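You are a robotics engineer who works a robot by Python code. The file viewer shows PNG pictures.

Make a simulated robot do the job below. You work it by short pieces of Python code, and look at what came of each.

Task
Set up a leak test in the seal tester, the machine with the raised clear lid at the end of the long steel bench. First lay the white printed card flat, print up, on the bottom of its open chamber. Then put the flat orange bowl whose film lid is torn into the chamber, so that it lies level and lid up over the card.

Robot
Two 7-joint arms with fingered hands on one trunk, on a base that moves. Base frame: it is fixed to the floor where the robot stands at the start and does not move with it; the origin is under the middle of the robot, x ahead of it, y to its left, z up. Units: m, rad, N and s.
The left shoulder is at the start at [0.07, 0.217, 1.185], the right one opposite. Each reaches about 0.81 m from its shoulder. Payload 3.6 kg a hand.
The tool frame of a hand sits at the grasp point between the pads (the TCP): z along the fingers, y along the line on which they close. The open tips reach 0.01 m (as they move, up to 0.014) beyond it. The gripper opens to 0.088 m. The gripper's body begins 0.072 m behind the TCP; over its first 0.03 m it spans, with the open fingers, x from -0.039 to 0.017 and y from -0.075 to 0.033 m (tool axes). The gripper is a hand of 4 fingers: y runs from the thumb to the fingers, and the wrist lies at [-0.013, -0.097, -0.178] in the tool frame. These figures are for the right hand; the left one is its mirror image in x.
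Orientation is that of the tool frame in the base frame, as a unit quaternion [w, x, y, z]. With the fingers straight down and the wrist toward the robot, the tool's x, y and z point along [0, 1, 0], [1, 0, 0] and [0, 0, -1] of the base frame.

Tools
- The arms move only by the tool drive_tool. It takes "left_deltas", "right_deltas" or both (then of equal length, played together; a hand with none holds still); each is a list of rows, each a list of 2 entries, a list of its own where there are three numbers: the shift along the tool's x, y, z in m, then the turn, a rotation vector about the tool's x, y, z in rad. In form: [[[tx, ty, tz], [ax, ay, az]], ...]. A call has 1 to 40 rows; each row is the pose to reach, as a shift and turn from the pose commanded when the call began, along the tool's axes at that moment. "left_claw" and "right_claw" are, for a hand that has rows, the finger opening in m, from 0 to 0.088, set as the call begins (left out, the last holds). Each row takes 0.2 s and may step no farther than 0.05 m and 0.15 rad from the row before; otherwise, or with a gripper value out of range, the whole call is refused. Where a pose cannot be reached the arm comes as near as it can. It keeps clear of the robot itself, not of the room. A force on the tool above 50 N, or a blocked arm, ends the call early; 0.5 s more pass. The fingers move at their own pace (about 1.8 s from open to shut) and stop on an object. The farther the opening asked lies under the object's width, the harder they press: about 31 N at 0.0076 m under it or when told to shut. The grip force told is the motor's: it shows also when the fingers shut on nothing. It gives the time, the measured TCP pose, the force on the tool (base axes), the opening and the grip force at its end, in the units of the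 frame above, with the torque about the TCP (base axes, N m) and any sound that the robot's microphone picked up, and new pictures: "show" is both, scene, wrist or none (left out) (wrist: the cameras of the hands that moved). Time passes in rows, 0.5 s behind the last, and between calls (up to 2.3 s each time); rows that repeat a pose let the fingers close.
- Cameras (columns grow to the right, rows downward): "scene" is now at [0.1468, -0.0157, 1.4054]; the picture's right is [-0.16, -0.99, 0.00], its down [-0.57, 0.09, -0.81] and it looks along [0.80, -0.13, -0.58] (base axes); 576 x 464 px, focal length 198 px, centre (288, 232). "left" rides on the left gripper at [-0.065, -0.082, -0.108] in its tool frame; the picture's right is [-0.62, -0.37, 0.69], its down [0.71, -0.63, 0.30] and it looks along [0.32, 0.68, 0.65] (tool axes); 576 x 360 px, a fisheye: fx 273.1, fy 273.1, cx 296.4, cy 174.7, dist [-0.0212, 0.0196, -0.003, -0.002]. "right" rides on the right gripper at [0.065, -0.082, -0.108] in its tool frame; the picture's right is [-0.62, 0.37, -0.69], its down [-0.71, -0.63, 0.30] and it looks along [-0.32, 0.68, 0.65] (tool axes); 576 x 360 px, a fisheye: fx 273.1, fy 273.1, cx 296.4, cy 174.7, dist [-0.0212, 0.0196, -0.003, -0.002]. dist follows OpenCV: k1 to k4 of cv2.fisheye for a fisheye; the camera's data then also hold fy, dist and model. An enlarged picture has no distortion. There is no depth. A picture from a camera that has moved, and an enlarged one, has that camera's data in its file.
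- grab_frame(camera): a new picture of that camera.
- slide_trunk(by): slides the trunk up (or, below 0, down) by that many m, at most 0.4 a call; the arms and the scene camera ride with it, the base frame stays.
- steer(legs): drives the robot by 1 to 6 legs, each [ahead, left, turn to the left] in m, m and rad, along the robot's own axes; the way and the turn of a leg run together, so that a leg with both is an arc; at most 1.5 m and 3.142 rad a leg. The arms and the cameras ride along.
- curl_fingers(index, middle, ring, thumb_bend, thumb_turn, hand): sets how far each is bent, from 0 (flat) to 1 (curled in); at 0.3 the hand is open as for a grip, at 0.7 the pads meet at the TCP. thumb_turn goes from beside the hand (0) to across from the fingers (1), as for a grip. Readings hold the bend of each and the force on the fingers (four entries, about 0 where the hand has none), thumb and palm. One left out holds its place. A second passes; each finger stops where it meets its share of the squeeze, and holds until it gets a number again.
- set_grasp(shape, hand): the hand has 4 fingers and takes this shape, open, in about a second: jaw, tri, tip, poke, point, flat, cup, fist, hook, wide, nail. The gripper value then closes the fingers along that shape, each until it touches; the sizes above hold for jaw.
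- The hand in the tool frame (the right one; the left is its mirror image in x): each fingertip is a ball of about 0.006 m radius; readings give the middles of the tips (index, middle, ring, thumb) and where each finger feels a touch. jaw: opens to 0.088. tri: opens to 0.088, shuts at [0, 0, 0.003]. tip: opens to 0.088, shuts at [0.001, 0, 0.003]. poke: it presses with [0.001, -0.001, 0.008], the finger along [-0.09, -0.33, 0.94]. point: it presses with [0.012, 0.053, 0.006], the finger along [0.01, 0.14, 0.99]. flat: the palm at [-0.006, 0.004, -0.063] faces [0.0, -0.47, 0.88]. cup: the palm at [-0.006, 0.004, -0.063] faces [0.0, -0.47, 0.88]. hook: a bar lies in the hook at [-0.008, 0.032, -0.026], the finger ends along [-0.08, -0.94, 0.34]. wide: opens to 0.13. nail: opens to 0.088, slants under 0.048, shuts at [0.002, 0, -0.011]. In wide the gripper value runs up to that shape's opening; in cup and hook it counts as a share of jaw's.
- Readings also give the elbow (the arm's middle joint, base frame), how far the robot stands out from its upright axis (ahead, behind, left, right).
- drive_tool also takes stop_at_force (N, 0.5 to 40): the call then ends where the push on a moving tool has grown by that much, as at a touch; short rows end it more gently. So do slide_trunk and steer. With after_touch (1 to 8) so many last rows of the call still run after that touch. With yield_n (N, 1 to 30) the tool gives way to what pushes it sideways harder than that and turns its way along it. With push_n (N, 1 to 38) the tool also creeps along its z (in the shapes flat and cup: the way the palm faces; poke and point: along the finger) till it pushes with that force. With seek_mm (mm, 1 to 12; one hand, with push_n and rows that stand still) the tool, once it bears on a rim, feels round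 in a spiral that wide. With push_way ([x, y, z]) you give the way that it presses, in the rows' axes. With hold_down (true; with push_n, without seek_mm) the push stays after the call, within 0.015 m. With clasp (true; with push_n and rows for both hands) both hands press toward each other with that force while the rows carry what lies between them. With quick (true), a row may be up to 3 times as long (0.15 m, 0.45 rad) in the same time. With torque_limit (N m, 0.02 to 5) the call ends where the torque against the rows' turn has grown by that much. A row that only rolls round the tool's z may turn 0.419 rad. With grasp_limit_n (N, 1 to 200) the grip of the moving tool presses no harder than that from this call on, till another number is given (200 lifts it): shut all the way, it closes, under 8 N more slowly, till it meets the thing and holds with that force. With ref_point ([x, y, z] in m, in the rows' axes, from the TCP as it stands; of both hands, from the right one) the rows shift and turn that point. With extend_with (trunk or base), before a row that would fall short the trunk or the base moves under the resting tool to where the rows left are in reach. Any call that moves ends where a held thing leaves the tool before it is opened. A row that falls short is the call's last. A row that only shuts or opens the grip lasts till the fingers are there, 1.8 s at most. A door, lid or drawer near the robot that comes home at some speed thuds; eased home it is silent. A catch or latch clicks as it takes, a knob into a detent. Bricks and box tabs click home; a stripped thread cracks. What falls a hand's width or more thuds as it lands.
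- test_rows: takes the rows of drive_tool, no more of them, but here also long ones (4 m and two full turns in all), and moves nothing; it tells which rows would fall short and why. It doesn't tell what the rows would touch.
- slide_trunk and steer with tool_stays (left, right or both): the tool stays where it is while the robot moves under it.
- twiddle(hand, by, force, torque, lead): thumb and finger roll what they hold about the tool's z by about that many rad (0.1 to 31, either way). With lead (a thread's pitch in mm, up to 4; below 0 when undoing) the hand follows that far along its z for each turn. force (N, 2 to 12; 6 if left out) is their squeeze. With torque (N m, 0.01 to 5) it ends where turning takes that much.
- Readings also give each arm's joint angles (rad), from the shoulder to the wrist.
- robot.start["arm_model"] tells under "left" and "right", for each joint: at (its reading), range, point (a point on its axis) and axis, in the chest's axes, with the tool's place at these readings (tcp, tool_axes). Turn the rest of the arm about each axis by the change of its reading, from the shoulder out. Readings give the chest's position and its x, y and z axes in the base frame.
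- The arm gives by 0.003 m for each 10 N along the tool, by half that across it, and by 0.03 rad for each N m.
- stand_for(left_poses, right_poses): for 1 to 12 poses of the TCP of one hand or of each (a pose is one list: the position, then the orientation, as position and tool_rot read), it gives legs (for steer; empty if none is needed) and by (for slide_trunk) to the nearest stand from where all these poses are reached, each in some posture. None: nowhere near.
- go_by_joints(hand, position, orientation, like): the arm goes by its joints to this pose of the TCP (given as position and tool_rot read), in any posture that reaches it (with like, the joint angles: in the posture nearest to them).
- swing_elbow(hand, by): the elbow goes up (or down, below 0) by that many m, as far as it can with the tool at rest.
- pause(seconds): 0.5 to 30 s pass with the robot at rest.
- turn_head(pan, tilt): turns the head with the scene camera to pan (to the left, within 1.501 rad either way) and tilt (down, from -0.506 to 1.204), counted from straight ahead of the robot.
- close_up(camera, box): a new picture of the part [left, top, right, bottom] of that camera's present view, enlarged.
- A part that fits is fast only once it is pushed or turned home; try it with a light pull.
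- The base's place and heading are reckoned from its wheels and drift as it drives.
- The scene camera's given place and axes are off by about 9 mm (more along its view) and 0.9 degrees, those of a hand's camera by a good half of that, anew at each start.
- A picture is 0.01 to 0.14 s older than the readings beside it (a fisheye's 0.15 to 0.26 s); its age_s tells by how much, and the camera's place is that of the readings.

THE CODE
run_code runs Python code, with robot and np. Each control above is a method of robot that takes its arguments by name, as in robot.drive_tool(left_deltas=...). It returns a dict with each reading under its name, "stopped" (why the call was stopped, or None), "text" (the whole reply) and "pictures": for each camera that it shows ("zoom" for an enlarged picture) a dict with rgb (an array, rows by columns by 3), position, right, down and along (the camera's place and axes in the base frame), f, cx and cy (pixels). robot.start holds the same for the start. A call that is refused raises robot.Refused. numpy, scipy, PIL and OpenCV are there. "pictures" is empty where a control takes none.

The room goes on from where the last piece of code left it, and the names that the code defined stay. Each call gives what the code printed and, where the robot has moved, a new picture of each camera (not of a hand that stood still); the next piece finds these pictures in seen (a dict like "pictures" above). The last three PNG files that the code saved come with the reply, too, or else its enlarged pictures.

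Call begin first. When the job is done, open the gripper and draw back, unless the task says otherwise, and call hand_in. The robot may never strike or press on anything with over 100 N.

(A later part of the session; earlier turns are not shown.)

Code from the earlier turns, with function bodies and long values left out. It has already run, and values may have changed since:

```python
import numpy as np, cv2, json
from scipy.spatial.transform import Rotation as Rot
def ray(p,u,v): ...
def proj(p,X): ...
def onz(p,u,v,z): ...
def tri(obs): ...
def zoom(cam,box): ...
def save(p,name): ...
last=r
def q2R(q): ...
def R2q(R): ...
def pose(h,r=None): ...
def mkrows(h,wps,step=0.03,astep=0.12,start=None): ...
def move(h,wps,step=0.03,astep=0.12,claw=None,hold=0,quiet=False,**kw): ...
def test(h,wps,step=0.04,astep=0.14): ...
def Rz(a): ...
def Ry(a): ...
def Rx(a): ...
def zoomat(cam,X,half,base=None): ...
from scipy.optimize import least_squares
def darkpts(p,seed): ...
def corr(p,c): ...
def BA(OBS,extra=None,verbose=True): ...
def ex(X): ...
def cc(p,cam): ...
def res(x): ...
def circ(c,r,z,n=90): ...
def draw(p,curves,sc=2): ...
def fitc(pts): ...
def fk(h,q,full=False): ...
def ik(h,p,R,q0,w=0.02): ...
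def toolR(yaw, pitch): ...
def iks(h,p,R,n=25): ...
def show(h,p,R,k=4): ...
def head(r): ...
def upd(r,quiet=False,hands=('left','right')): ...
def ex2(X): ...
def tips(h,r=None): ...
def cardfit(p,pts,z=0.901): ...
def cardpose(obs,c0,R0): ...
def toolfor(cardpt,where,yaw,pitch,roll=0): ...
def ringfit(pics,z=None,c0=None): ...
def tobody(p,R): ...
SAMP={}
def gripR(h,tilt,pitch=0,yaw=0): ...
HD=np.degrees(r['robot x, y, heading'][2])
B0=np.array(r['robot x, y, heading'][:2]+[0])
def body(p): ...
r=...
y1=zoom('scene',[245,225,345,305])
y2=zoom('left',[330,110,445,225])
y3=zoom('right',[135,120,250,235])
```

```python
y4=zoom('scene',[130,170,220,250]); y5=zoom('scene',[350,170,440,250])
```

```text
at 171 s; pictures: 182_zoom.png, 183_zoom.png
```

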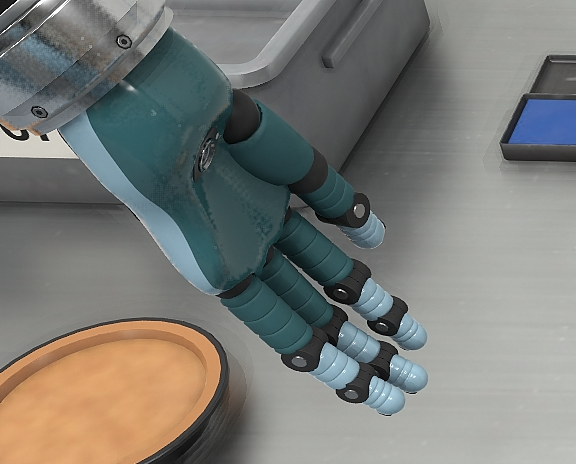

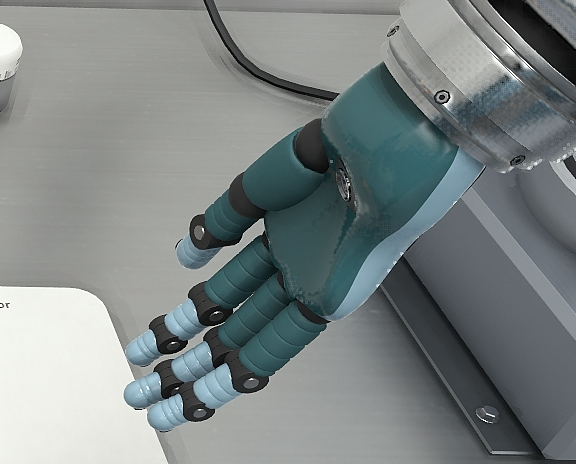

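```python
y1c,y2c,y3c,y4c,y5c=cc(y1,'scene'),cc(y2,'left'),cc(y3,'right'),cc(y4,'scene'),cc(y5,'scene')
for o in [[(y1c,90,168),(y2c,166,147),(y3c,162,361)],[(y1c,298,137),(y2c,452,285),(y3c,328,109)],[(y1c,195,194),(y2c,253,294),(y3c,305,313)],[(y1c,255,292),(y2c,199,463),(y3c,493,388)]]: print(tri(o),tri(o[1:])[0])
def rimfit(p,seed,z):
    # outer edge of the orange ring
    from scipy.ndimage import map_coordinates
    im=p['rgb'].astype(float); sat=im[...,0]-im[...,2]; out=[]
    for X0,X1 in zip(circ(seed,0.060,z,60),circ(seed,0.078,z,60)):
        a,b=proj(p,X0),proj(p,X1); t=np.linspace(0,1,60); pts=a+np.outer(t,b-a)
        if pts.min()<0 or pts[:,0].max()>im.shape[1]-1 or pts[:,1].max()>im.shape[0]-1: continue
        v=map_coordinates(sat,[pts[:,1],pts[:,0]],order=1); g=map_coordinates(im.mean(2),[pts[:,1],pts[:,0]],order=1)
        i=np.argmax(v<v[:10].mean()/2)
        if v[:10].mean()>60 and i>0 and g[i:i+8].min()<100: out.append(onz(p,*pts[i],z))
    out=np.array(out); s=least_squares(lambda x:np.linalg.norm(out[:,:2]-x[:2],axis=1)-x[2],[seed[0],seed[1],0.067],loss='soft_l1',f_scale=0.0005)
    return s.x,len(out),np.median(np.abs(s.fun))
for z in (0.9225,0.926):
    for p in (y1c,y2c,y3c): print(z,rimfit(p,[0.572,-0.322],z))
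print('scale',onz(y1c,465,200,0.915),onz(y1c,436,5,0.915),onz(y1c,500,236,0.915))
def ontool(p,uv,h,x):
    P,R=pose(h); o,d=ray(p,*uv); o=R.T@(o-P); d=R.T@d; return o+d*(x-o[0])/d[0]
for nm,uv,x in [('tip',(412,336),-0.008),('dip',(389,316),-0.007),('pip',(349,281),-0.006),('mcp',(280,220),-0.004),('rtip',(391,399),0.025),('rdip',(358,385),0.024),('rpip',(304,350),0.023),('rmcp',(235,283),0.021)]: print(nm,ontool(y4c,uv,'left',x))
for nm,uv,x in [('tip',(141,352),0.008),('dip',(168,335),0.007),('pip',(210,303),0.006),('rtip',(163,416),-0.025),('rdip',(195,403),-0.024),('rpip',(246,371),-0.023)]: print(nm,ontool(y5c,uv,'right',x))
```

```text
(array([ 0.5785, -0.2471,  0.9278]), [np.float64(0.0019021855832527731), np.float64(0.0006019399932260382), np.float64(0.0016345208876184776)]) [ 0.579  -0.2465  0.9294]
(array([ 0.6103, -0.3619,  0.9266]), [np.float64(0.0019884571272627354), np.float64(0.0008958821841937472), np.float64(0.0016105549562998652)]) [ 0.6109 -0.3613  0.9284]
(array([ 0.563 , -0.3066,  0.9298]), [np.float64(0.001782820794939796), np.float64(0.0006547500642992847), np.float64(0.0015402146829908657)]) [ 0.5636 -0.3061  0.9314]
(array([ 0.5054, -0.3419,  0.9272]), [np.float64(0.00174160950662977), np.float64(0.0017122685395925597), np.float64(0.0013563551541972483)]) [ 0.5063 -0.3415  0.9289]
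0.9225 (array([ 0.567 , -0.3127,  0.0676]), 34, np.float64(8.912965810715934e-05))
0.9225 (array([ 0.5659, -0.3155,  0.0675]), 38, np.float64(0.00010079226896696908))
0.9225 (array([ 0.5656, -0.3073,  0.0687]), 17, np.float64(0.00012341127326195855))
0.926 (array([ 0.5643, -0.3129,  0.0671]), 24, np.float64(9.308309924663943e-05))
0.926 (array([ 0.5657, -0.3133,  0.0669]), 32, np.float64(8.527389972017019e-05))
0.926 (array([ 0.5657, -0.3097,  0.0681]), 21, np.float64(0.00013419336419383254))
scale [ 0.5784 -0.4567  0.915 ] [ 0.7374 -0.4515  0.915 ] [ 0.5552 -0.4737  0.915 ]
tip [-0.008   0.0703 -0.0104]
dip [-0.007   0.0603 -0.0201]
pip [-0.006   0.0445 -0.0361]
mcp [-0.004  0.019 -0.061]
rtip [ 0.025   0.0696 -0.0091]
rdip [ 0.024   0.0674 -0.0217]
rpip [ 0.023   0.0554 -0.042 ]
rmcp [ 0.021   0.0295 -0.0667]
tip [ 0.008   0.0727 -0.0099]
dip [ 0.007   0.0645 -0.0212]
pip [ 0.006   0.0496 -0.0382]
rtip [-0.025   0.0737 -0.0099]
rdip [-0.024   0.0713 -0.0225]
rpip [-0.023   0.0594 -0.0423]
at 171 s; pictures: none, as the robot has not moved
```

```python
for nm,uv,x in [('tip',(412,336),-0.008),('dip',(385,328),-0.0005),('pip',(343,294),0.0015),('rtip',(391,399),0.025),('rdip',(353,395),0.030),('rpip',(299,362),0.030)]: print(nm,ontool(y4c,uv,'left',x))
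for nm,uv,x in [('tip',(141,352),0.008),('dip',(173,346),0.0005),('pip',(215,315),-0.0015),('rtip',(163,416),-0.025),('rdip',(200,414),-0.030),('rpip',(252,383),-0.030)]: print(nm,ontool(y5c,uv,'right',x))
y6=zoom('right',[45,295,135,360]); y7=zoom('left',[455,285,540,360])
```

```text
tip [-0.008   0.0703 -0.0104]
dip [-0.0005  0.06   -0.0197]
pip [ 0.0015  0.0437 -0.036 ]
rtip [ 0.025   0.0696 -0.0091]
rdip [ 0.03    0.066  -0.0218]
rpip [ 0.03    0.0537 -0.0416]
tip [ 0.008   0.0727 -0.0099]
dip [ 0.0005  0.064  -0.0214]
pip [-0.0015  0.0482 -0.038 ]
rtip [-0.025   0.0737 -0.0099]
rdip [-0.03    0.0707 -0.0227]
rpip [-0.03    0.058  -0.0424]
at 171 s; pictures: 184_zoom.png, 185_zoom.png
```

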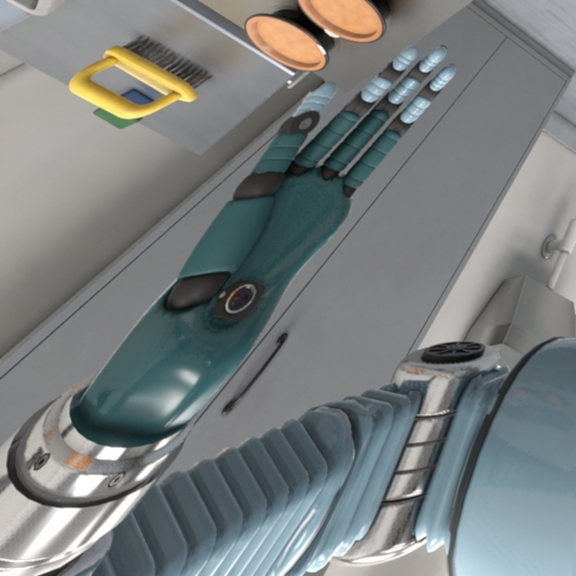

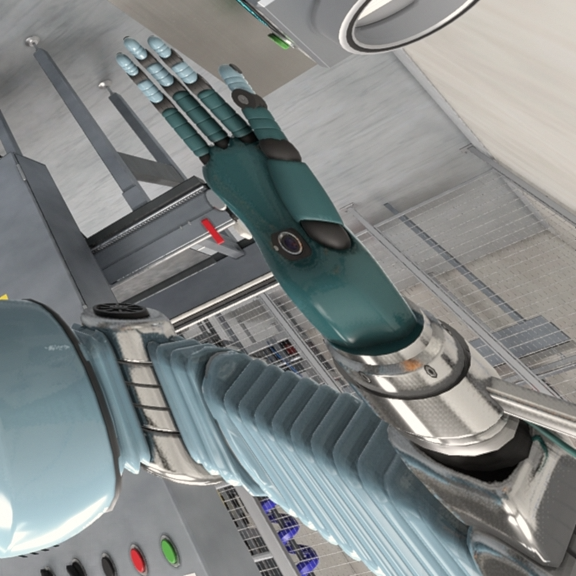

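```python
def mk2(wl,wr,step=0.02,astep=0.08):
    out={'left':[],'right':[]}; st={h:pose(h) for h in out}; prev=dict(st)
    for a,b in zip(wl,wr):
        tg={'left':a,'right':b}; n=1; rv={}
        for h in out:
            rv[h]=Rot.from_matrix(prev[h][1].T@tg[h][1]).as_rotvec()
            n=max(n,int(np.ceil(max(np.linalg.norm(tg[h][0]-prev[h][0])/step,np.linalg.norm(rv[h])/astep))))
        for h in out:
            p0,R0=st[h]; pp,Rp=prev[h]
            for i in range(1,n+1):
                pi=pp+(tg[h][0]-pp)*i/n; Ri=Rp@Rot.from_rotvec(rv[h]*i/n).as_matrix()
                out[h].append([(R0.T@(pi-p0)).tolist(),Rot.from_matrix(R0.T@Ri).as_rotvec().tolist()])
            prev[h]=tg[h]
    return out
def move2(wl,wr,step=0.02,astep=0.08,hold=0,quiet=False,**kw):
    o=mk2(wl,wr,step,astep)
    return upd(robot.drive_tool(left_deltas=o['left']+[o['left'][-1]]*hold,right_deltas=o['right']+[o['right'][-1]]*hold,**kw),quiet)
def test2(wl,wr):
    o=mk2(wl,wr,0.04,0.14); print(robot.test_rows(left_deltas=o['left'],right_deltas=o['right'])['text'])
TILT=54
def gp(h,c,rad,z,tilt=TILT,yaw=None):
    yaw=HD if yaw is None else yaw
    sg=1 if h=='left' else -1
    R=gripR(h,tilt,1,yaw); t=np.array([0.0083*sg,0.0703,-0.0095])   # midway between index and ring tips
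    return np.array([c[0],c[1],z])+Rz(yaw)@[0,sg*rad,0]-R@t,R
BC=np.array([0.5655,-0.3115])
wl=[gp('left',BC,0.10,1.03),gp('left',BC,0.086,0.965)]; wr=[gp('right',BC,0.10,1.03),gp('right',BC,0.086,0.965)]
test2(wl+[gp('left',BC,0.074,0.917)],wr+[gp('right',BC,0.074,0.917)])
r=move2(wl,wr,hold=3,grasp_limit_n=8,show='wrist')
for h in('left','right'): print(tips(h),r[h+'_joint angles'])
y1=zoom('scene',[225,205,345,301])
```

```text
every row is in reach
left fingertips at the last pose, as now bent (base frame): [[0.578, -0.235, 0.918], [0.561, -0.237, 0.91], [0.545, -0.237, 0.916], [0.602, -0.225, 0.954]]
right fingertips at the last pose, as now bent (base frame): [[0.584, -0.385, 0.918], [0.567, -0.384, 0.91], [0.551, -0.387, 0.916], [0.61, -0.395, 0.953]]
t 174.5 stopped None base [0.0536, -0.3485, 0.053] chest z 1.2072
  left [0.5703, -0.2745, 1.0159] [0.022, -0.02, 0.891, -0.453] F [-0.3, -0.8, -0.7] gap 0.0301 grip 0.1 ff [0.0, 0.0, 0.1, 0.1, 0.0, 0.0]
  right [0.5741, -0.3487, 1.0158] [-0.454, 0.89, 0.027, -0.007] F [0.6, -0.5, -0.2] gap 0.0307 grip 0.0 ff [0.0, 0.1, 0.1, 0.1, 0.1, 0.0]
   | ["left joints allow a turn about the tool's z of: [1.745, -1.222]", "right joints allow a turn about the tool's z of: [0.873, -6.283]"]
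[[ 0.5767 -0.225   0.9648]
 [ 0.5601 -0.2262  0.9577]
 [ 0.5439 -0.2272  0.9633]
 [ 0.6008 -0.2138  1.0008]] [1.309, 0.693, -1.271, 1.67, 1.541, -1.468, 2.505]
[[ 0.5858 -0.3975  0.9654]
 [ 0.569  -0.3969  0.9575]
 [ 0.5525 -0.3995  0.9649]
 [ 0.6124 -0.4067  1.001 ]] [1.351, 0.654, -1.323, 1.653, 1.562, -1.443, 2.538]
at 174 s; pictures: scene, right, left, 188_zoom.png
```

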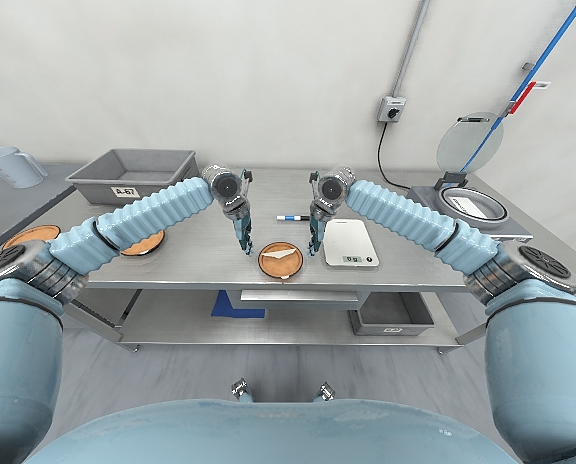

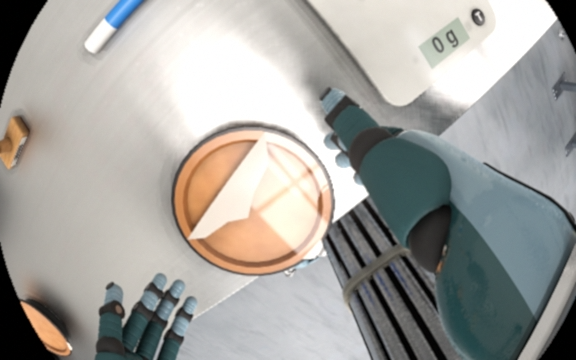

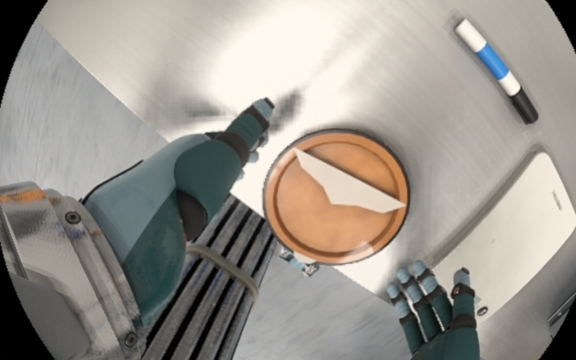

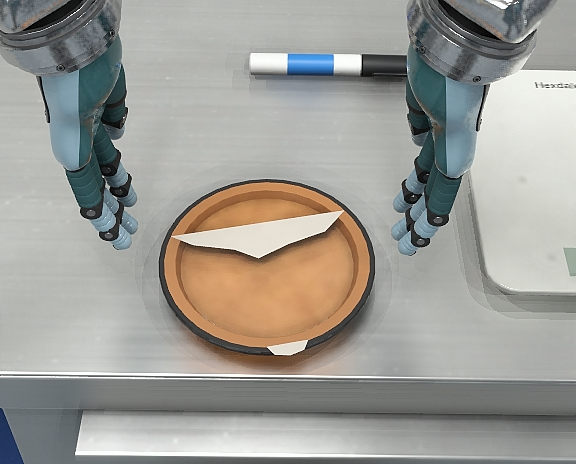

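```python
y2c=cc(zoom('left',[250,115,425,280]),'left'); y3c=cc(zoom('right',[160,110,345,290]),'right'); y1c=cc(y1,'scene')
for z in (0.925,0.929):
    for p in (y1c,y2c,y3c): print(z,rimfit(p,BC,z))
r=move2([gp('left',BC,0.086,0.918)],[gp('right',BC,0.086,0.918)],step=0.005,hold=2,stop_at_force=3)
for h in('left','right'): print(tips(h))
y1=zoom('scene',[235,220,335,300]); y2=zoom('left',[340,180,490,330]); y3=zoom('right',[90,190,250,350])
```

```text
0.925 (array([ 0.566 , -0.3128,  0.0673]), 56, np.float64(8.667629202851329e-05))
0.925 (array([ 0.5669, -0.3124,  0.0663]), 44, np.float64(8.803353073206371e-05))
0.925 (array([ 0.5642, -0.31  ,  0.0686]), 34, np.float64(7.931095548149164e-05))
0.929 (array([ 0.5629, -0.313 ,  0.0668]), 55, np.float64(0.00011749899718305201))
0.929 (array([ 0.5681, -0.311 ,  0.0652]), 45, np.float64(7.040148859270567e-05))
0.929 (array([ 0.5656, -0.3114,  0.0673]), 36, np.float64(3.023123128936822e-05))
t 177.0 stopped None base [0.0536, -0.3485, 0.053] chest z 1.2072
  left [0.5724, -0.2736, 0.9696] [0.02, -0.016, 0.891, -0.453] F [-0.6, 0.6, 0.3] gap 0.0301 grip 0.2 ff [0.1, 0.1, 0.0, 0.0, 0.0, 0.0]
  right [0.5744, -0.3487, 0.9698] [-0.454, 0.891, 0.029, -0.002] F [0.4, 0.4, -0.7] gap 0.0307 grip 0.1 ff [0.1, 0.0, 0.0, 0.1, 0.0, 0.0]
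   | ["left joints allow a turn about the tool's z of: [6.283, -1.047]", "right joints allow a turn about the tool's z of: [1.047, -6.283]"]
[[ 0.5793 -0.2242  0.9186]
 [ 0.5627 -0.2252  0.9114]
 [ 0.5465 -0.226   0.917 ]
 [ 0.6034 -0.2132  0.9546]]
[[ 0.5866 -0.3976  0.9195]
 [ 0.5699 -0.3969  0.9115]
 [ 0.5532 -0.3996  0.9187]
 [ 0.6128 -0.4068  0.9554]]
at 177 s; pictures: scene, right, left, 193_zoom.png, 194_zoom.png, 195_zoom.png
```

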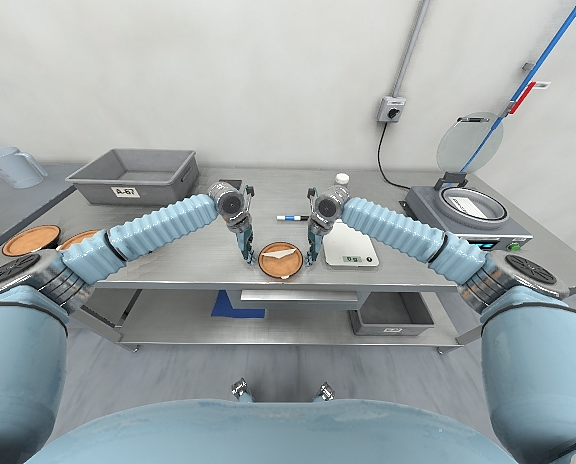

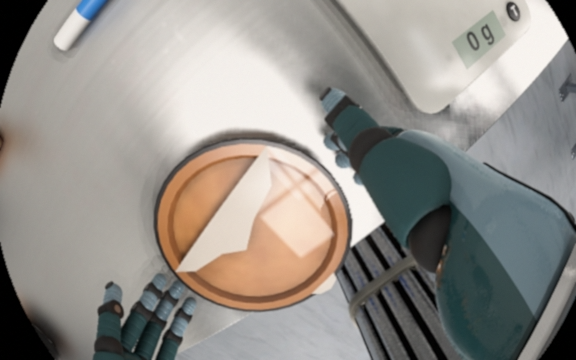

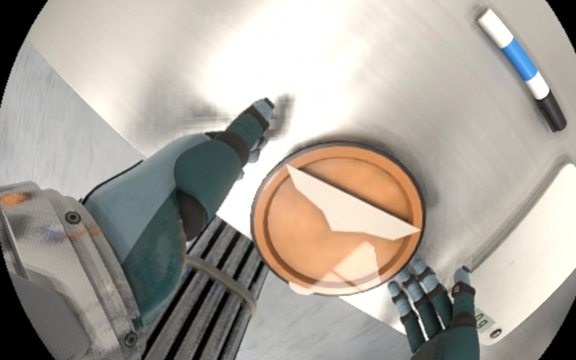

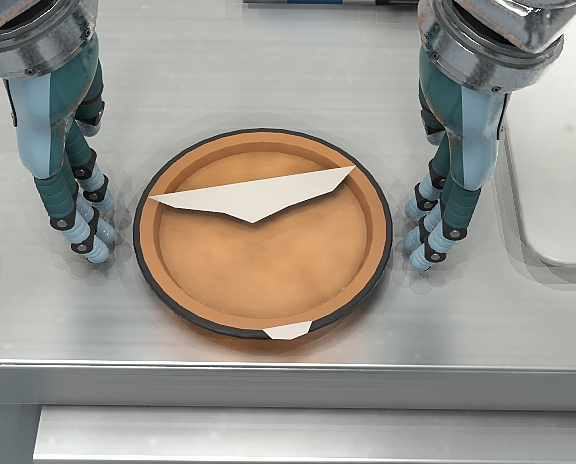

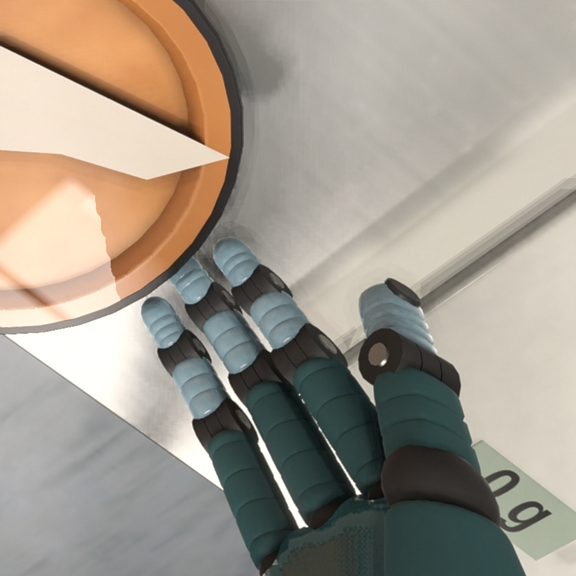

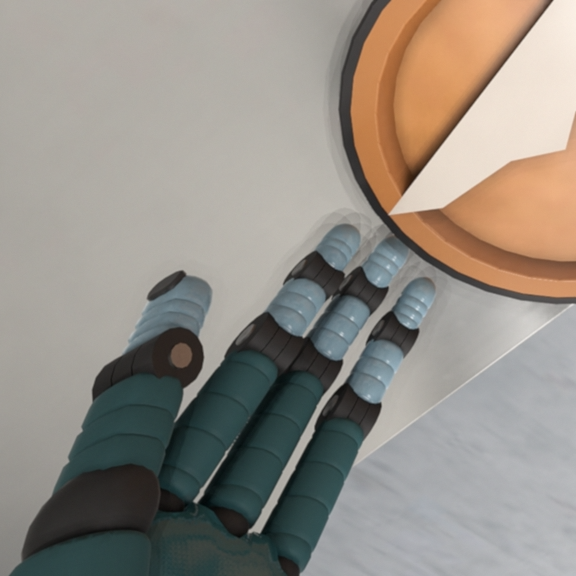

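```python
def shift2(dl,dr,n=1,hold=1,quiet=True,**kw):
    a={}
    for h,d in(('left',dl),('right',dr)):
        R=pose(h)[1]; t=R.T@(Rz(HD)@np.array(d,float))
        rows=[[(t*i/n).tolist(),[0,0,0]] for i in range(1,n+1)]; a[h+'_deltas']=rows+[rows[-1]]*hold
    r=upd(robot.drive_tool(**a,**kw),quiet); st(r); return r
def st(r):
    tl,tr=tips('left',r),tips('right',r)
    print('stop',r['stopped'],'| sep',np.round(np.linalg.norm(tl[:3]-tr[:3],axis=1),4),'z',np.round(tl[:3,2],4),np.round(tr[:3,2],4),'ffL',r['left_finger forces'][:3],'ffR',r['right_finger forces'][:3],'FL',r['left_wrist_force'],'FR',r['right_wrist_force'])
r=upd(robot.pause(seconds=2),quiet=True); st(r); F0=np.array(r['left_wrist_force'])+r['right_wrist_force']
r=shift2([0,-0.009,-0.001],[0,0.008,-0.002],n=4)
for i in range(8):
    if sum(r['left_finger forces'][:3])>1.5 and sum(r['right_finger forces'][:3])>1.5: break
    r=shift2([0,-0.001,0],[0,0.001,0])
y1=zoom('scene',[235,220,335,300]); y2=zoom('left',[340,180,490,330]); y3=zoom('right',[90,190,250,350])
```

```text
stop None | sep [0.1734 0.1716 0.1735] z [0.9187 0.9115 0.9171] [0.9198 0.9118 0.919 ] ffL [0.1, 0.1, 0.0] ffR [0.0, 0.0, 0.0] FL [0.7, 0.9, 0.4] FR [-0.3, 0.1, -0.2]
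stop None | sep [0.1563 0.1546 0.1564] z [0.9184 0.9114 0.9169] [0.9166 0.9086 0.9158] ffL [0.1, 0.0, 0.1] ffR [0.1, 0.0, 0.0] FL [-0.2, 0.4, 0.7] FR [0.8, -0.1, -0.5]
stop None | sep [0.1547 0.153  0.1548] z [0.9185 0.9113 0.9169] [0.9182 0.9102 0.9174] ffL [0.0, 0.0, 0.0] ffR [0.1, 0.0, 0.0] FL [-0.4, 0.3, -0.6] FR [1.4, 0.1, 0.0]
stop None | sep [0.1514 0.1497 0.1515] z [0.919  0.9119 0.9174] [0.9185 0.9105 0.9177] ffL [0.0, 0.1, 0.1] ffR [0.0, 0.0, 0.0] FL [-0.7, 0.5, 0.2] FR [-0.6, -0.1, 0.8]
stop None | sep [0.1477 0.146  0.1478] z [0.9184 0.9113 0.9168] [0.9182 0.9101 0.9173] ffL [0.0, 0.1, 0.0] ffR [0.0, 0.1, 0.1] FL [-0.2, -0.7, 0.0] FR [-0.6, -0.4, 0.8]
stop None | sep [0.1495 0.1478 0.1496] z [0.9191 0.9121 0.9176] [0.9172 0.9091 0.9163] ffL [0.0, 0.0, 0.0] ffR [0.1, 0.0, 0.0] FL [-0.4, 0.2, -0.2] FR [-0.2, -0.5, -0.5]
stop None | sep [0.1453 0.1443 0.1461] z [0.9177 0.9107 0.9162] [0.918  0.9099 0.9172] ffL [0.0, 0.1, 0.1] ffR [0.4, 0.1, 0.0] FL [0.1, 0.0, 0.9] FR [0.4, -0.3, 0.2]
stop None | sep [0.1439 0.1417 0.1434] z [0.9182 0.9112 0.9167] [0.9165 0.9098 0.9171] ffL [0.0, 0.1, 0.1] ffR [0.6, 0.0, 0.0] FL [0.2, 0.3, -0.5] FR [-0.2, -0.9, 0.1]
stop None | sep [0.1465 0.142  0.1443] z [0.9176 0.9105 0.9162] [0.9169 0.9101 0.9174] ffL [0.6, 0.0, 0.1] ffR [0.9, 0.1, 0.0] FL [0.5, 0.0, -0.1] FR [-0.1, -0.5, -0.1]
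stop None | sep [0.1441 0.1391 0.1439] z [0.9176 0.911  0.9167] [0.9165 0.9099 0.9158] ffL [0.8, 0.1, 0.1] ffR [0.9, 0.1, 0.4] FL [0.5, 0.8, 0.4] FR [-0.1, -0.9, 0.0]
at 186 s; pictures: scene, right, left, 207_zoom.png, 208_zoom.png, 209_zoom.png
```

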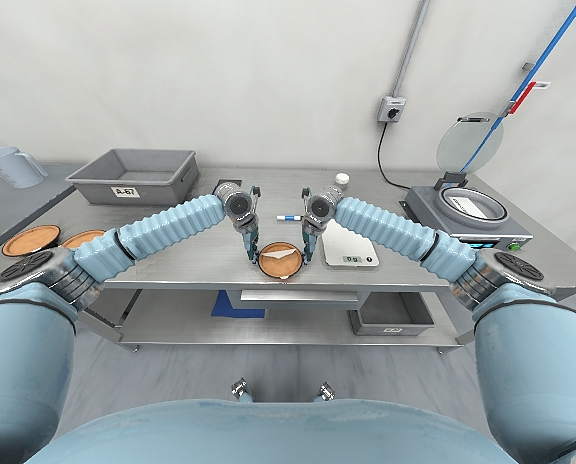

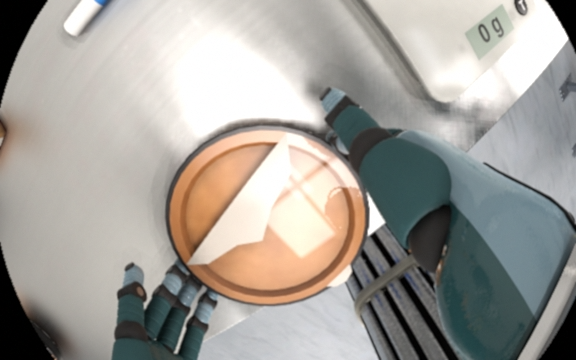

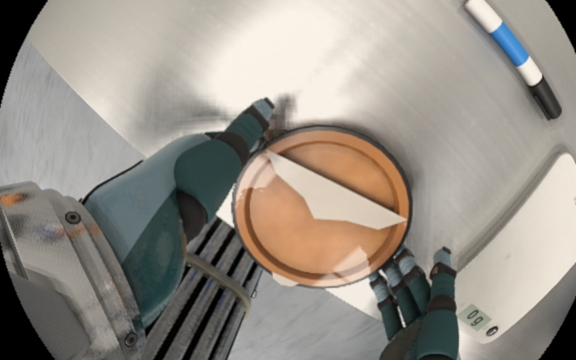

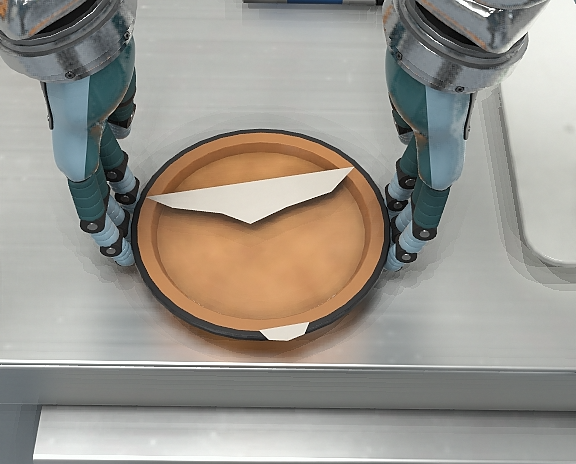

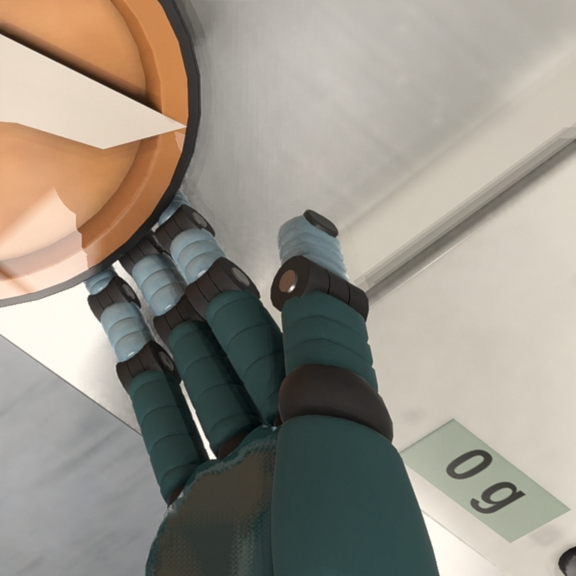

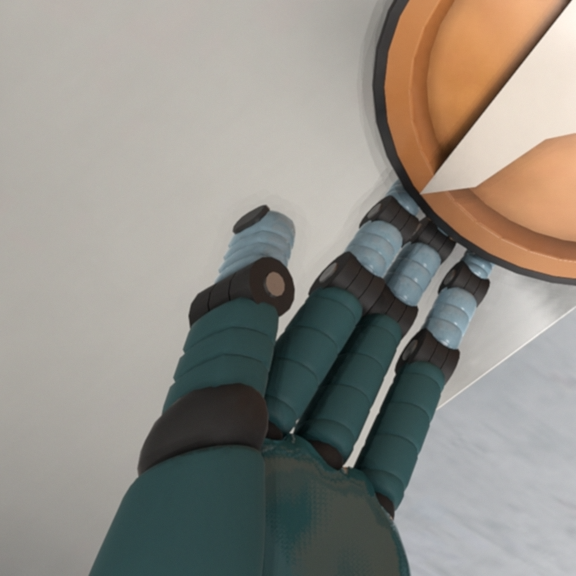

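```python
for b in (0.15,0.18):
    for h in ('left','right'):
        r=upd(robot.curl_fingers(index=b,middle=b,ring=b,hand=h),quiet=True); st(r); print('   ',r['left_bend'],r['right_bend'])
r=upd(robot.pause(seconds=1),quiet=True); st(r)
y1=zoom('scene',[235,220,335,300]); y2=zoom('left',[340,180,490,330]); y3=zoom('right',[90,190,250,350])
```

```text
stop None | sep [0.1441 0.1354 0.1404] z [0.9186 0.913  0.9175] [0.9165 0.9097 0.9163] ffL [0.7, 0.1, 1.9] ffR [0.6, 0.0, 1.7] FL [-0.3, 3.0, -1.7] FR [0.6, -3.2, -0.9]
    [0.11, 0.15, 0.13, 0.34, 0.06] [0.08, 0.12, 0.12, 0.34, 0.06]
stop None | sep [0.1412 0.1317 0.1417] z [0.9188 0.9132 0.9167] [0.9173 0.9111 0.9168] ffL [1.1, 1.3, 1.7] ffR [3.3, 0.0, 1.1] FL [-0.5, 4.3, -0.3] FR [0.5, -4.1, -1.4]
    [0.12, 0.15, 0.13, 0.34, 0.06] [0.11, 0.14, 0.13, 0.34, 0.06]
stop None | sep [0.1402 0.1275 0.1383] z [0.9191 0.915  0.9189] [0.9171 0.9126 0.9166] ffL [1.0, 1.5, 1.7] ffR [1.9, 1.4, 1.3] FL [-0.6, 4.6, -1.4] FR [1.1, -4.1, -1.5]
    [0.13, 0.18, 0.15, 0.34, 0.07] [0.11, 0.16, 0.12, 0.34, 0.06]
stop None | sep [0.1398 0.1256 0.1361] z [0.9169 0.915  0.918 ] [0.9181 0.915  0.9172] ffL [1.7, 1.9, 2.0] ffR [3.4, 2.0, 0.5] FL [-1.7, 5.6, -1.2] FR [-0.1, -5.7, -1.1]
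    [0.13, 0.18, 0.15, 0.34, 0.07] [0.13, 0.19, 0.16, 0.34, 0.06]
stop None | sep [0.1398 0.1266 0.1361] z [0.9169 0.915  0.918 ] [0.9181 0.9148 0.9172] ffL [1.9, 1.4, 2.3] ffR [3.4, 1.4, 1.1] FL [-0.3, 5.2, -1.4] FR [0.1, -6.6, -1.1]
at 192 s; pictures: scene, 216_zoom.png, 217_zoom.png, 218_zoom.png
```

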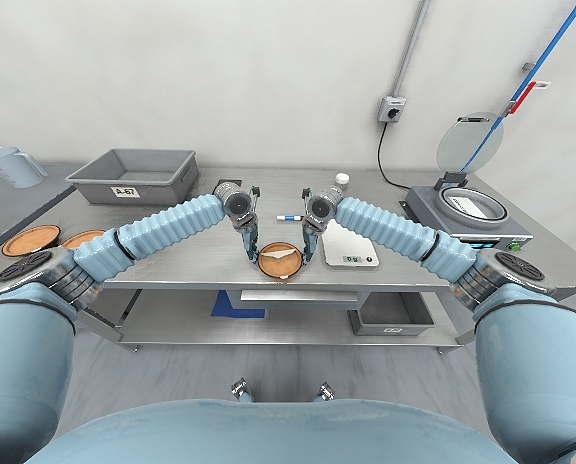

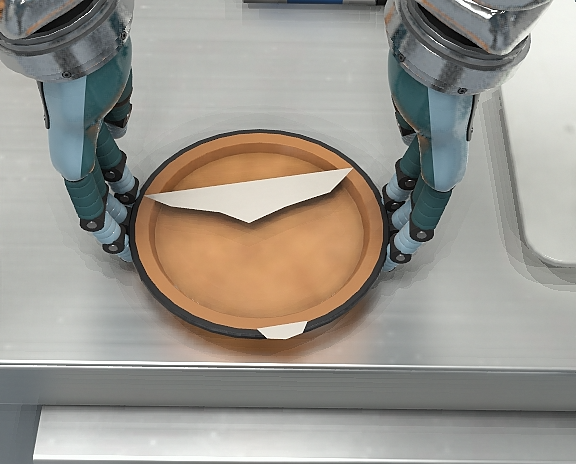

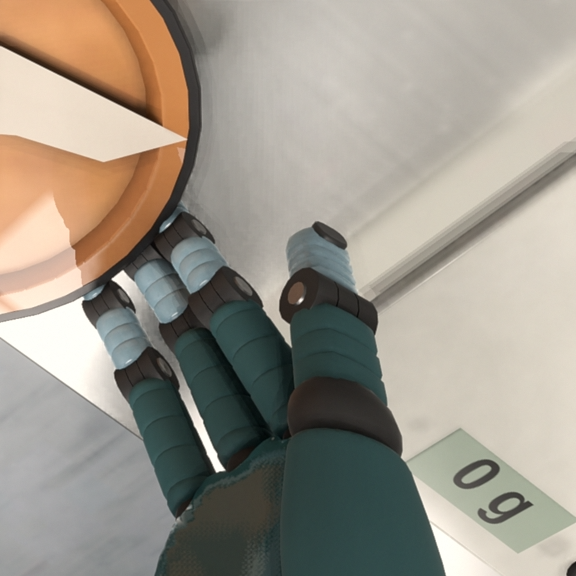

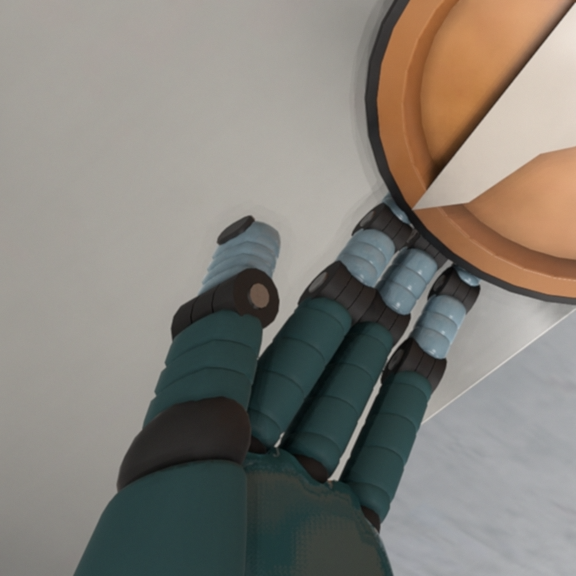

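```python
r=shift2([0,0,0.025],[0,0,0.025],n=8,hold=4,quiet=False)
y1=zoom('scene',[230,210,335,294]); y2=zoom('left',[215,115,470,340]); y3=zoom('right',[110,115,385,345])
```

```text
t 195.0 stopped None base [0.0536, -0.3485, 0.053] chest z 1.2057
  left [0.5718, -0.2872, 0.9956] [0.019, -0.016, 0.893, -0.45] F [-0.4, 4.8, -1.2] gap 0.0305 grip 2.6 ff [1.9, 0.9, 2.1, 0.1, 0.1, 0.1]
  right [0.5762, -0.3348, 0.9912] [-0.45, 0.892, 0.028, -0.003] F [0.3, -5.5, -1.4] gap 0.0324 grip 2.9 ff [1.8, 2.1, 1.2, 0.0, 0.0, 0.1]
   | ["left joints allow a turn about the tool's z of: [6.283, -1.396]", "right joints allow a turn about the tool's z of: [1.222, -6.283]"]
stop None | sep [0.1431 0.1299 0.1391] z [0.9456 0.9422 0.9455] [0.9405 0.9358 0.9413] ffL [1.9, 0.9, 2.1] ffR [1.8, 2.1, 1.2] FL [-0.4, 4.8, -1.2] FR [0.3, -5.5, -1.4]
at 195 s; pictures: scene, right, left, 221_zoom.png, 222_zoom.png, 223_zoom.png
```

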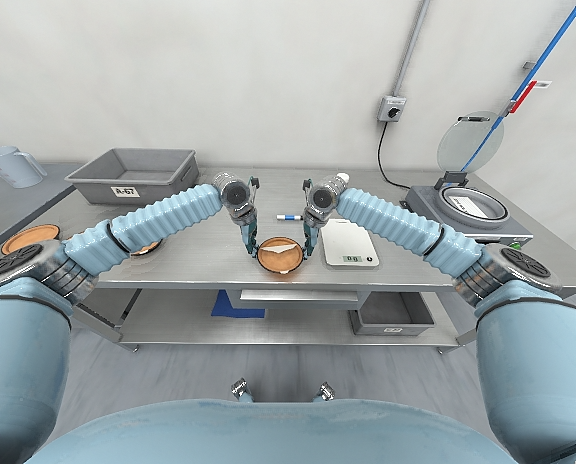

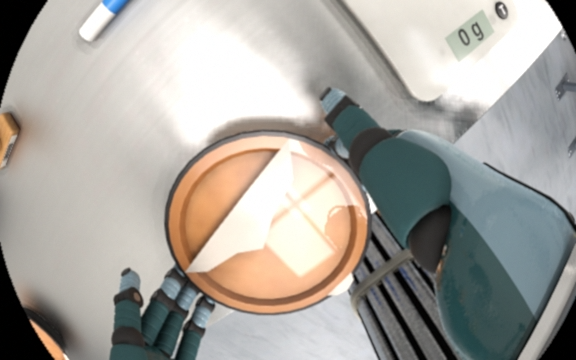

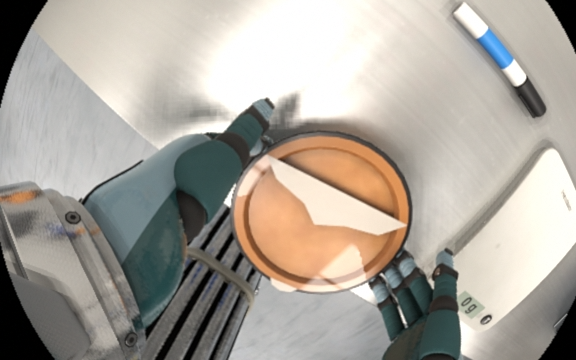

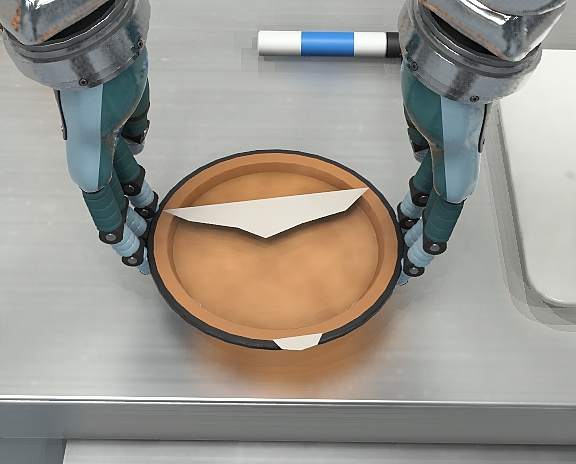

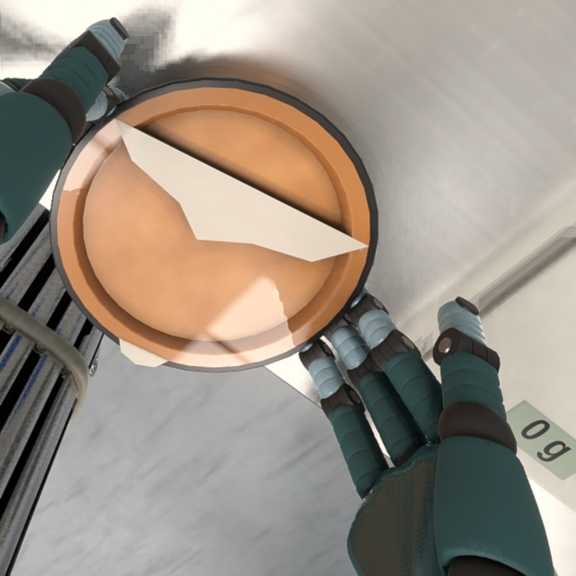

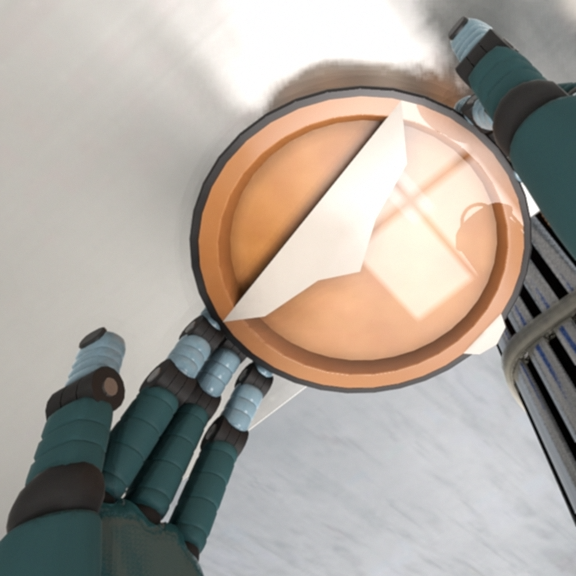

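```python
def bowlpose(show=False):
    pics=[cc(zoom('left',[215,115,470,340]),'left'),cc(zoom('right',[110,115,385,345]),'right')]
    tl,tr=tips('left'),tips('right'); c0=(tl[[0,2]].mean(0)+tr[[0,2]].mean(0))/2+[0,0,0.010]
    pics.append(cc(zoomat('scene',c0,50),'scene'))
    return fitbowl(pics,c0),pics
def rimpts(p,c,R=np.eye(3)):
    from scipy.ndimage import map_coordinates
    im=p['rgb'].astype(float); g0=im.mean(2); out=[]
    for t in np.linspace(0,2*np.pi,72,endpoint=False):
        d=R@np.array([np.cos(t),np.sin(t),0]); a,b=proj(p,c+0.056*d),proj(p,c+0.080*d); pts=a+np.outer(np.linspace(0,1,80),b-a)
        if pts.min()<0 or pts[:,0].max()>im.shape[1]-1 or pts[:,1].max()>im.shape[0]-1: continue
        r_=map_coordinates(im[...,0],[pts[:,1],pts[:,0]],order=1); b_=map_coordinates(im[...,2],[pts[:,1],pts[:,0]],order=1)
        for i in range(5,74):
            if r_[i-4]>170 and r_[i-4]-b_[i-4]>55 and r_[i+4]<110 and r_[i]<(r_[i-4]+r_[i+4])/2: out.append(pts[i]); break
    return out
def fitbowl(pics,c0):
    x=np.r_[c0,0,0]
    for it in range(2):
        R=Rot.from_rotvec([x[3],x[4],0]).as_matrix(); allp=[rimpts(p,x[:3],R) for p in pics]
        def f(x):
            n=Rot.from_rotvec([x[3],x[4],0]).as_matrix()[:,2]; o=[]
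            for p,pts in zip(pics,allp):
                for u,v in pts:
                    O,d=ray(p,u,v); X=O+d*((x[:3]-O)@n)/(d@n); o.append(np.linalg.norm(X-x[:3])-0.0668)
            return o
        s=least_squares(f,x,loss='soft_l1',f_scale=0.0007); x=s.x
    print('bowl',x[:3],'tilt deg',np.degrees(x[3:]),[len(a) for a in allp],'res',np.median(np.abs(s.fun)).round(5)); return x
r=shift2([0,0,-0.001],[0,0,0.003],n=2,hold=2)
x,_=bowlpose(); print(x[:3]-(pose('left')[0]+pose('right')[0])/2)
r=upd(robot.pause(seconds=8),quiet=True); st(r)
x,_=bowlpose(); print(x[:3]-(pose('left')[0]+pose('right')[0])/2)
```

```text
stop None | sep [0.14   0.1268 0.1345] z [0.9416 0.9387 0.9432] [0.9448 0.9419 0.9453] ffL [1.5, 1.4, 1.9] ffR [1.5, 2.2, 0.8] FL [-0.3, 3.9, -1.3] FR [0.1, -4.9, -1.3]
bowl [ 0.5619 -0.3116  0.9565] tilt deg [0.481  1.2889] [36, 34, 51] res 0.00081
[-0.0116 -0.0004 -0.0373]
stop None | sep [0.1339 0.1264 0.1336] z [0.9451 0.9402 0.945 ] [0.945  0.9409 0.9428] ffL [1.7, 0.2, 2.0] ffR [1.4, 0.7, 1.1] FL [-0.1, 2.7, -0.7] FR [0.7, -3.2, -0.6]
bowl [ 0.5609 -0.3117  0.9585] tilt deg [ 1.0158 -1.4387] [39, 43, 53] res 0.00113
[-0.0123 -0.0008 -0.0353]
at 204 s; pictures: scene, right, 231_zoom.png, 232_zoom.png, 234_zoom.png
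```

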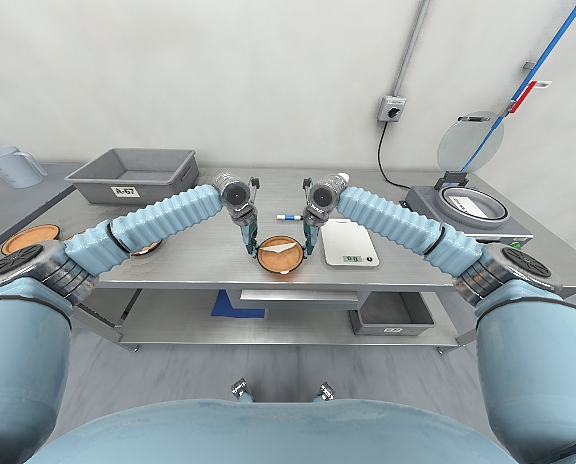

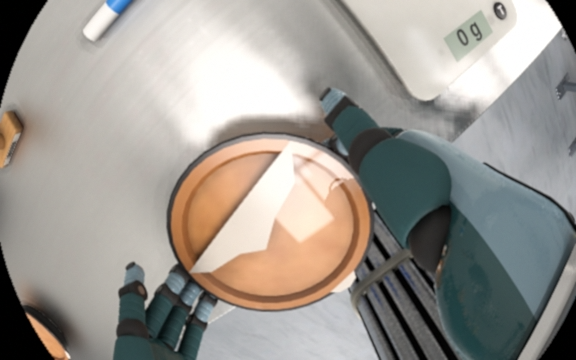

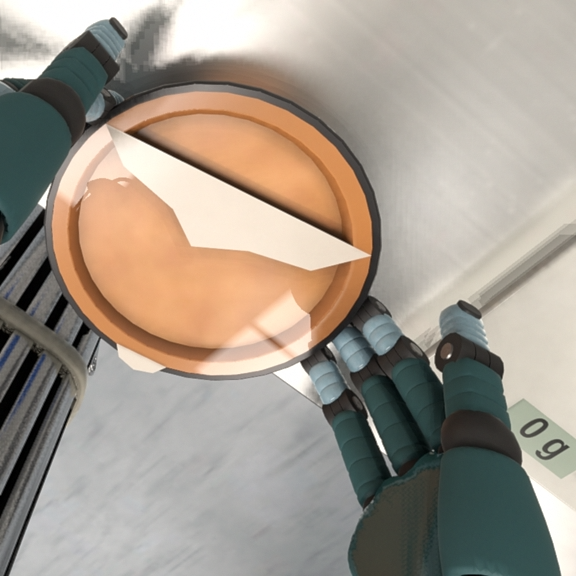

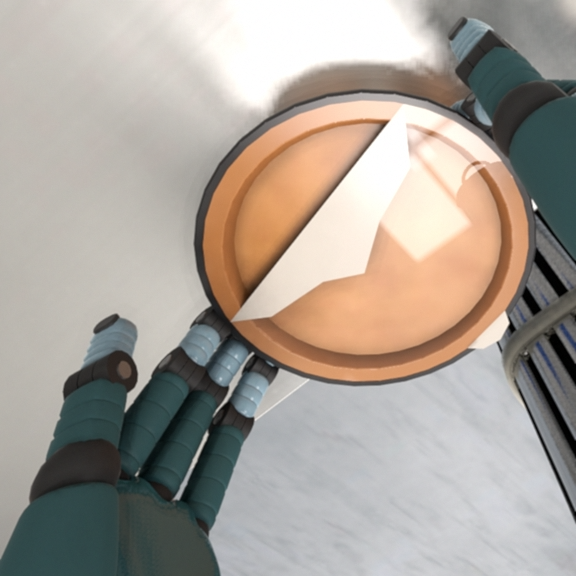

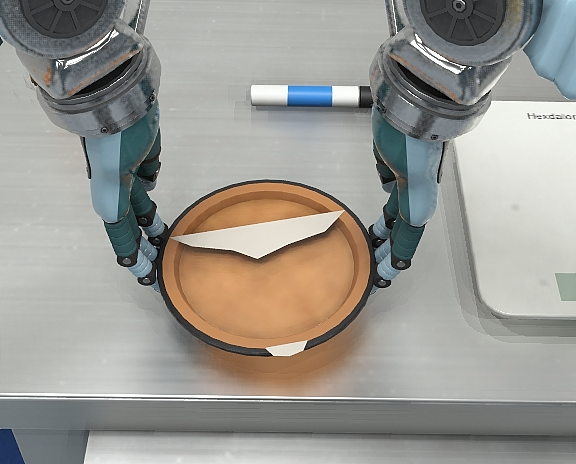

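```python
r=upd(robot.slide_trunk(by=0.06),quiet=True); st(r)
r=upd(robot.slide_trunk(by=0.07)); st(r)
x,_=bowlpose(); print(x[:3]-(pose('left')[0]+pose('right')[0])/2)
```

```text
stop None | sep [0.1331 0.1256 0.1321] z [1.0028 0.9994 1.0042] [1.0057 1.0001 1.0049] ffL [1.9, 0.1, 1.9] ffR [1.6, 0.4, 1.3] FL [-0.7, 3.7, -0.6] FR [-0.2, -3.4, -0.8]
t 207.0 stopped None base [0.0536, -0.3485, 0.053] chest z 1.3354
  left [0.572, -0.289, 1.1235] [0.019, -0.015, 0.891, -0.453] F [-0.2, 3.0, -1.3] gap 0.0311 grip 1.6 ff [1.5, 0.3, 1.9, 0.0, 0.0, 0.1]
  right [0.576, -0.333, 1.1254] [-0.452, 0.892, 0.028, -0.002] F [-0.6, -3.5, 0.2] gap 0.0314 grip 2.2 ff [1.1, 1.3, 1.0, 0.1, 0.1, 0.0]
   | []
stop None | sep [0.1335 0.1249 0.1321] z [1.0731 1.0696 1.0734] [1.0768 1.0715 1.0759] ffL [1.5, 0.3, 1.9] ffR [1.1, 1.3, 1.0] FL [-0.2, 3.0, -1.3] FR [-0.6, -3.5, 0.2]
bowl [ 0.5606 -0.3115  1.0887] tilt deg [ 0.8474 -1.2381] [37, 44, 53] res 0.00117
[-0.0134 -0.0005 -0.0357]
at 207 s; pictures: scene, right, left, 238_zoom.png, 239_zoom.png, 241_zoom.png
```

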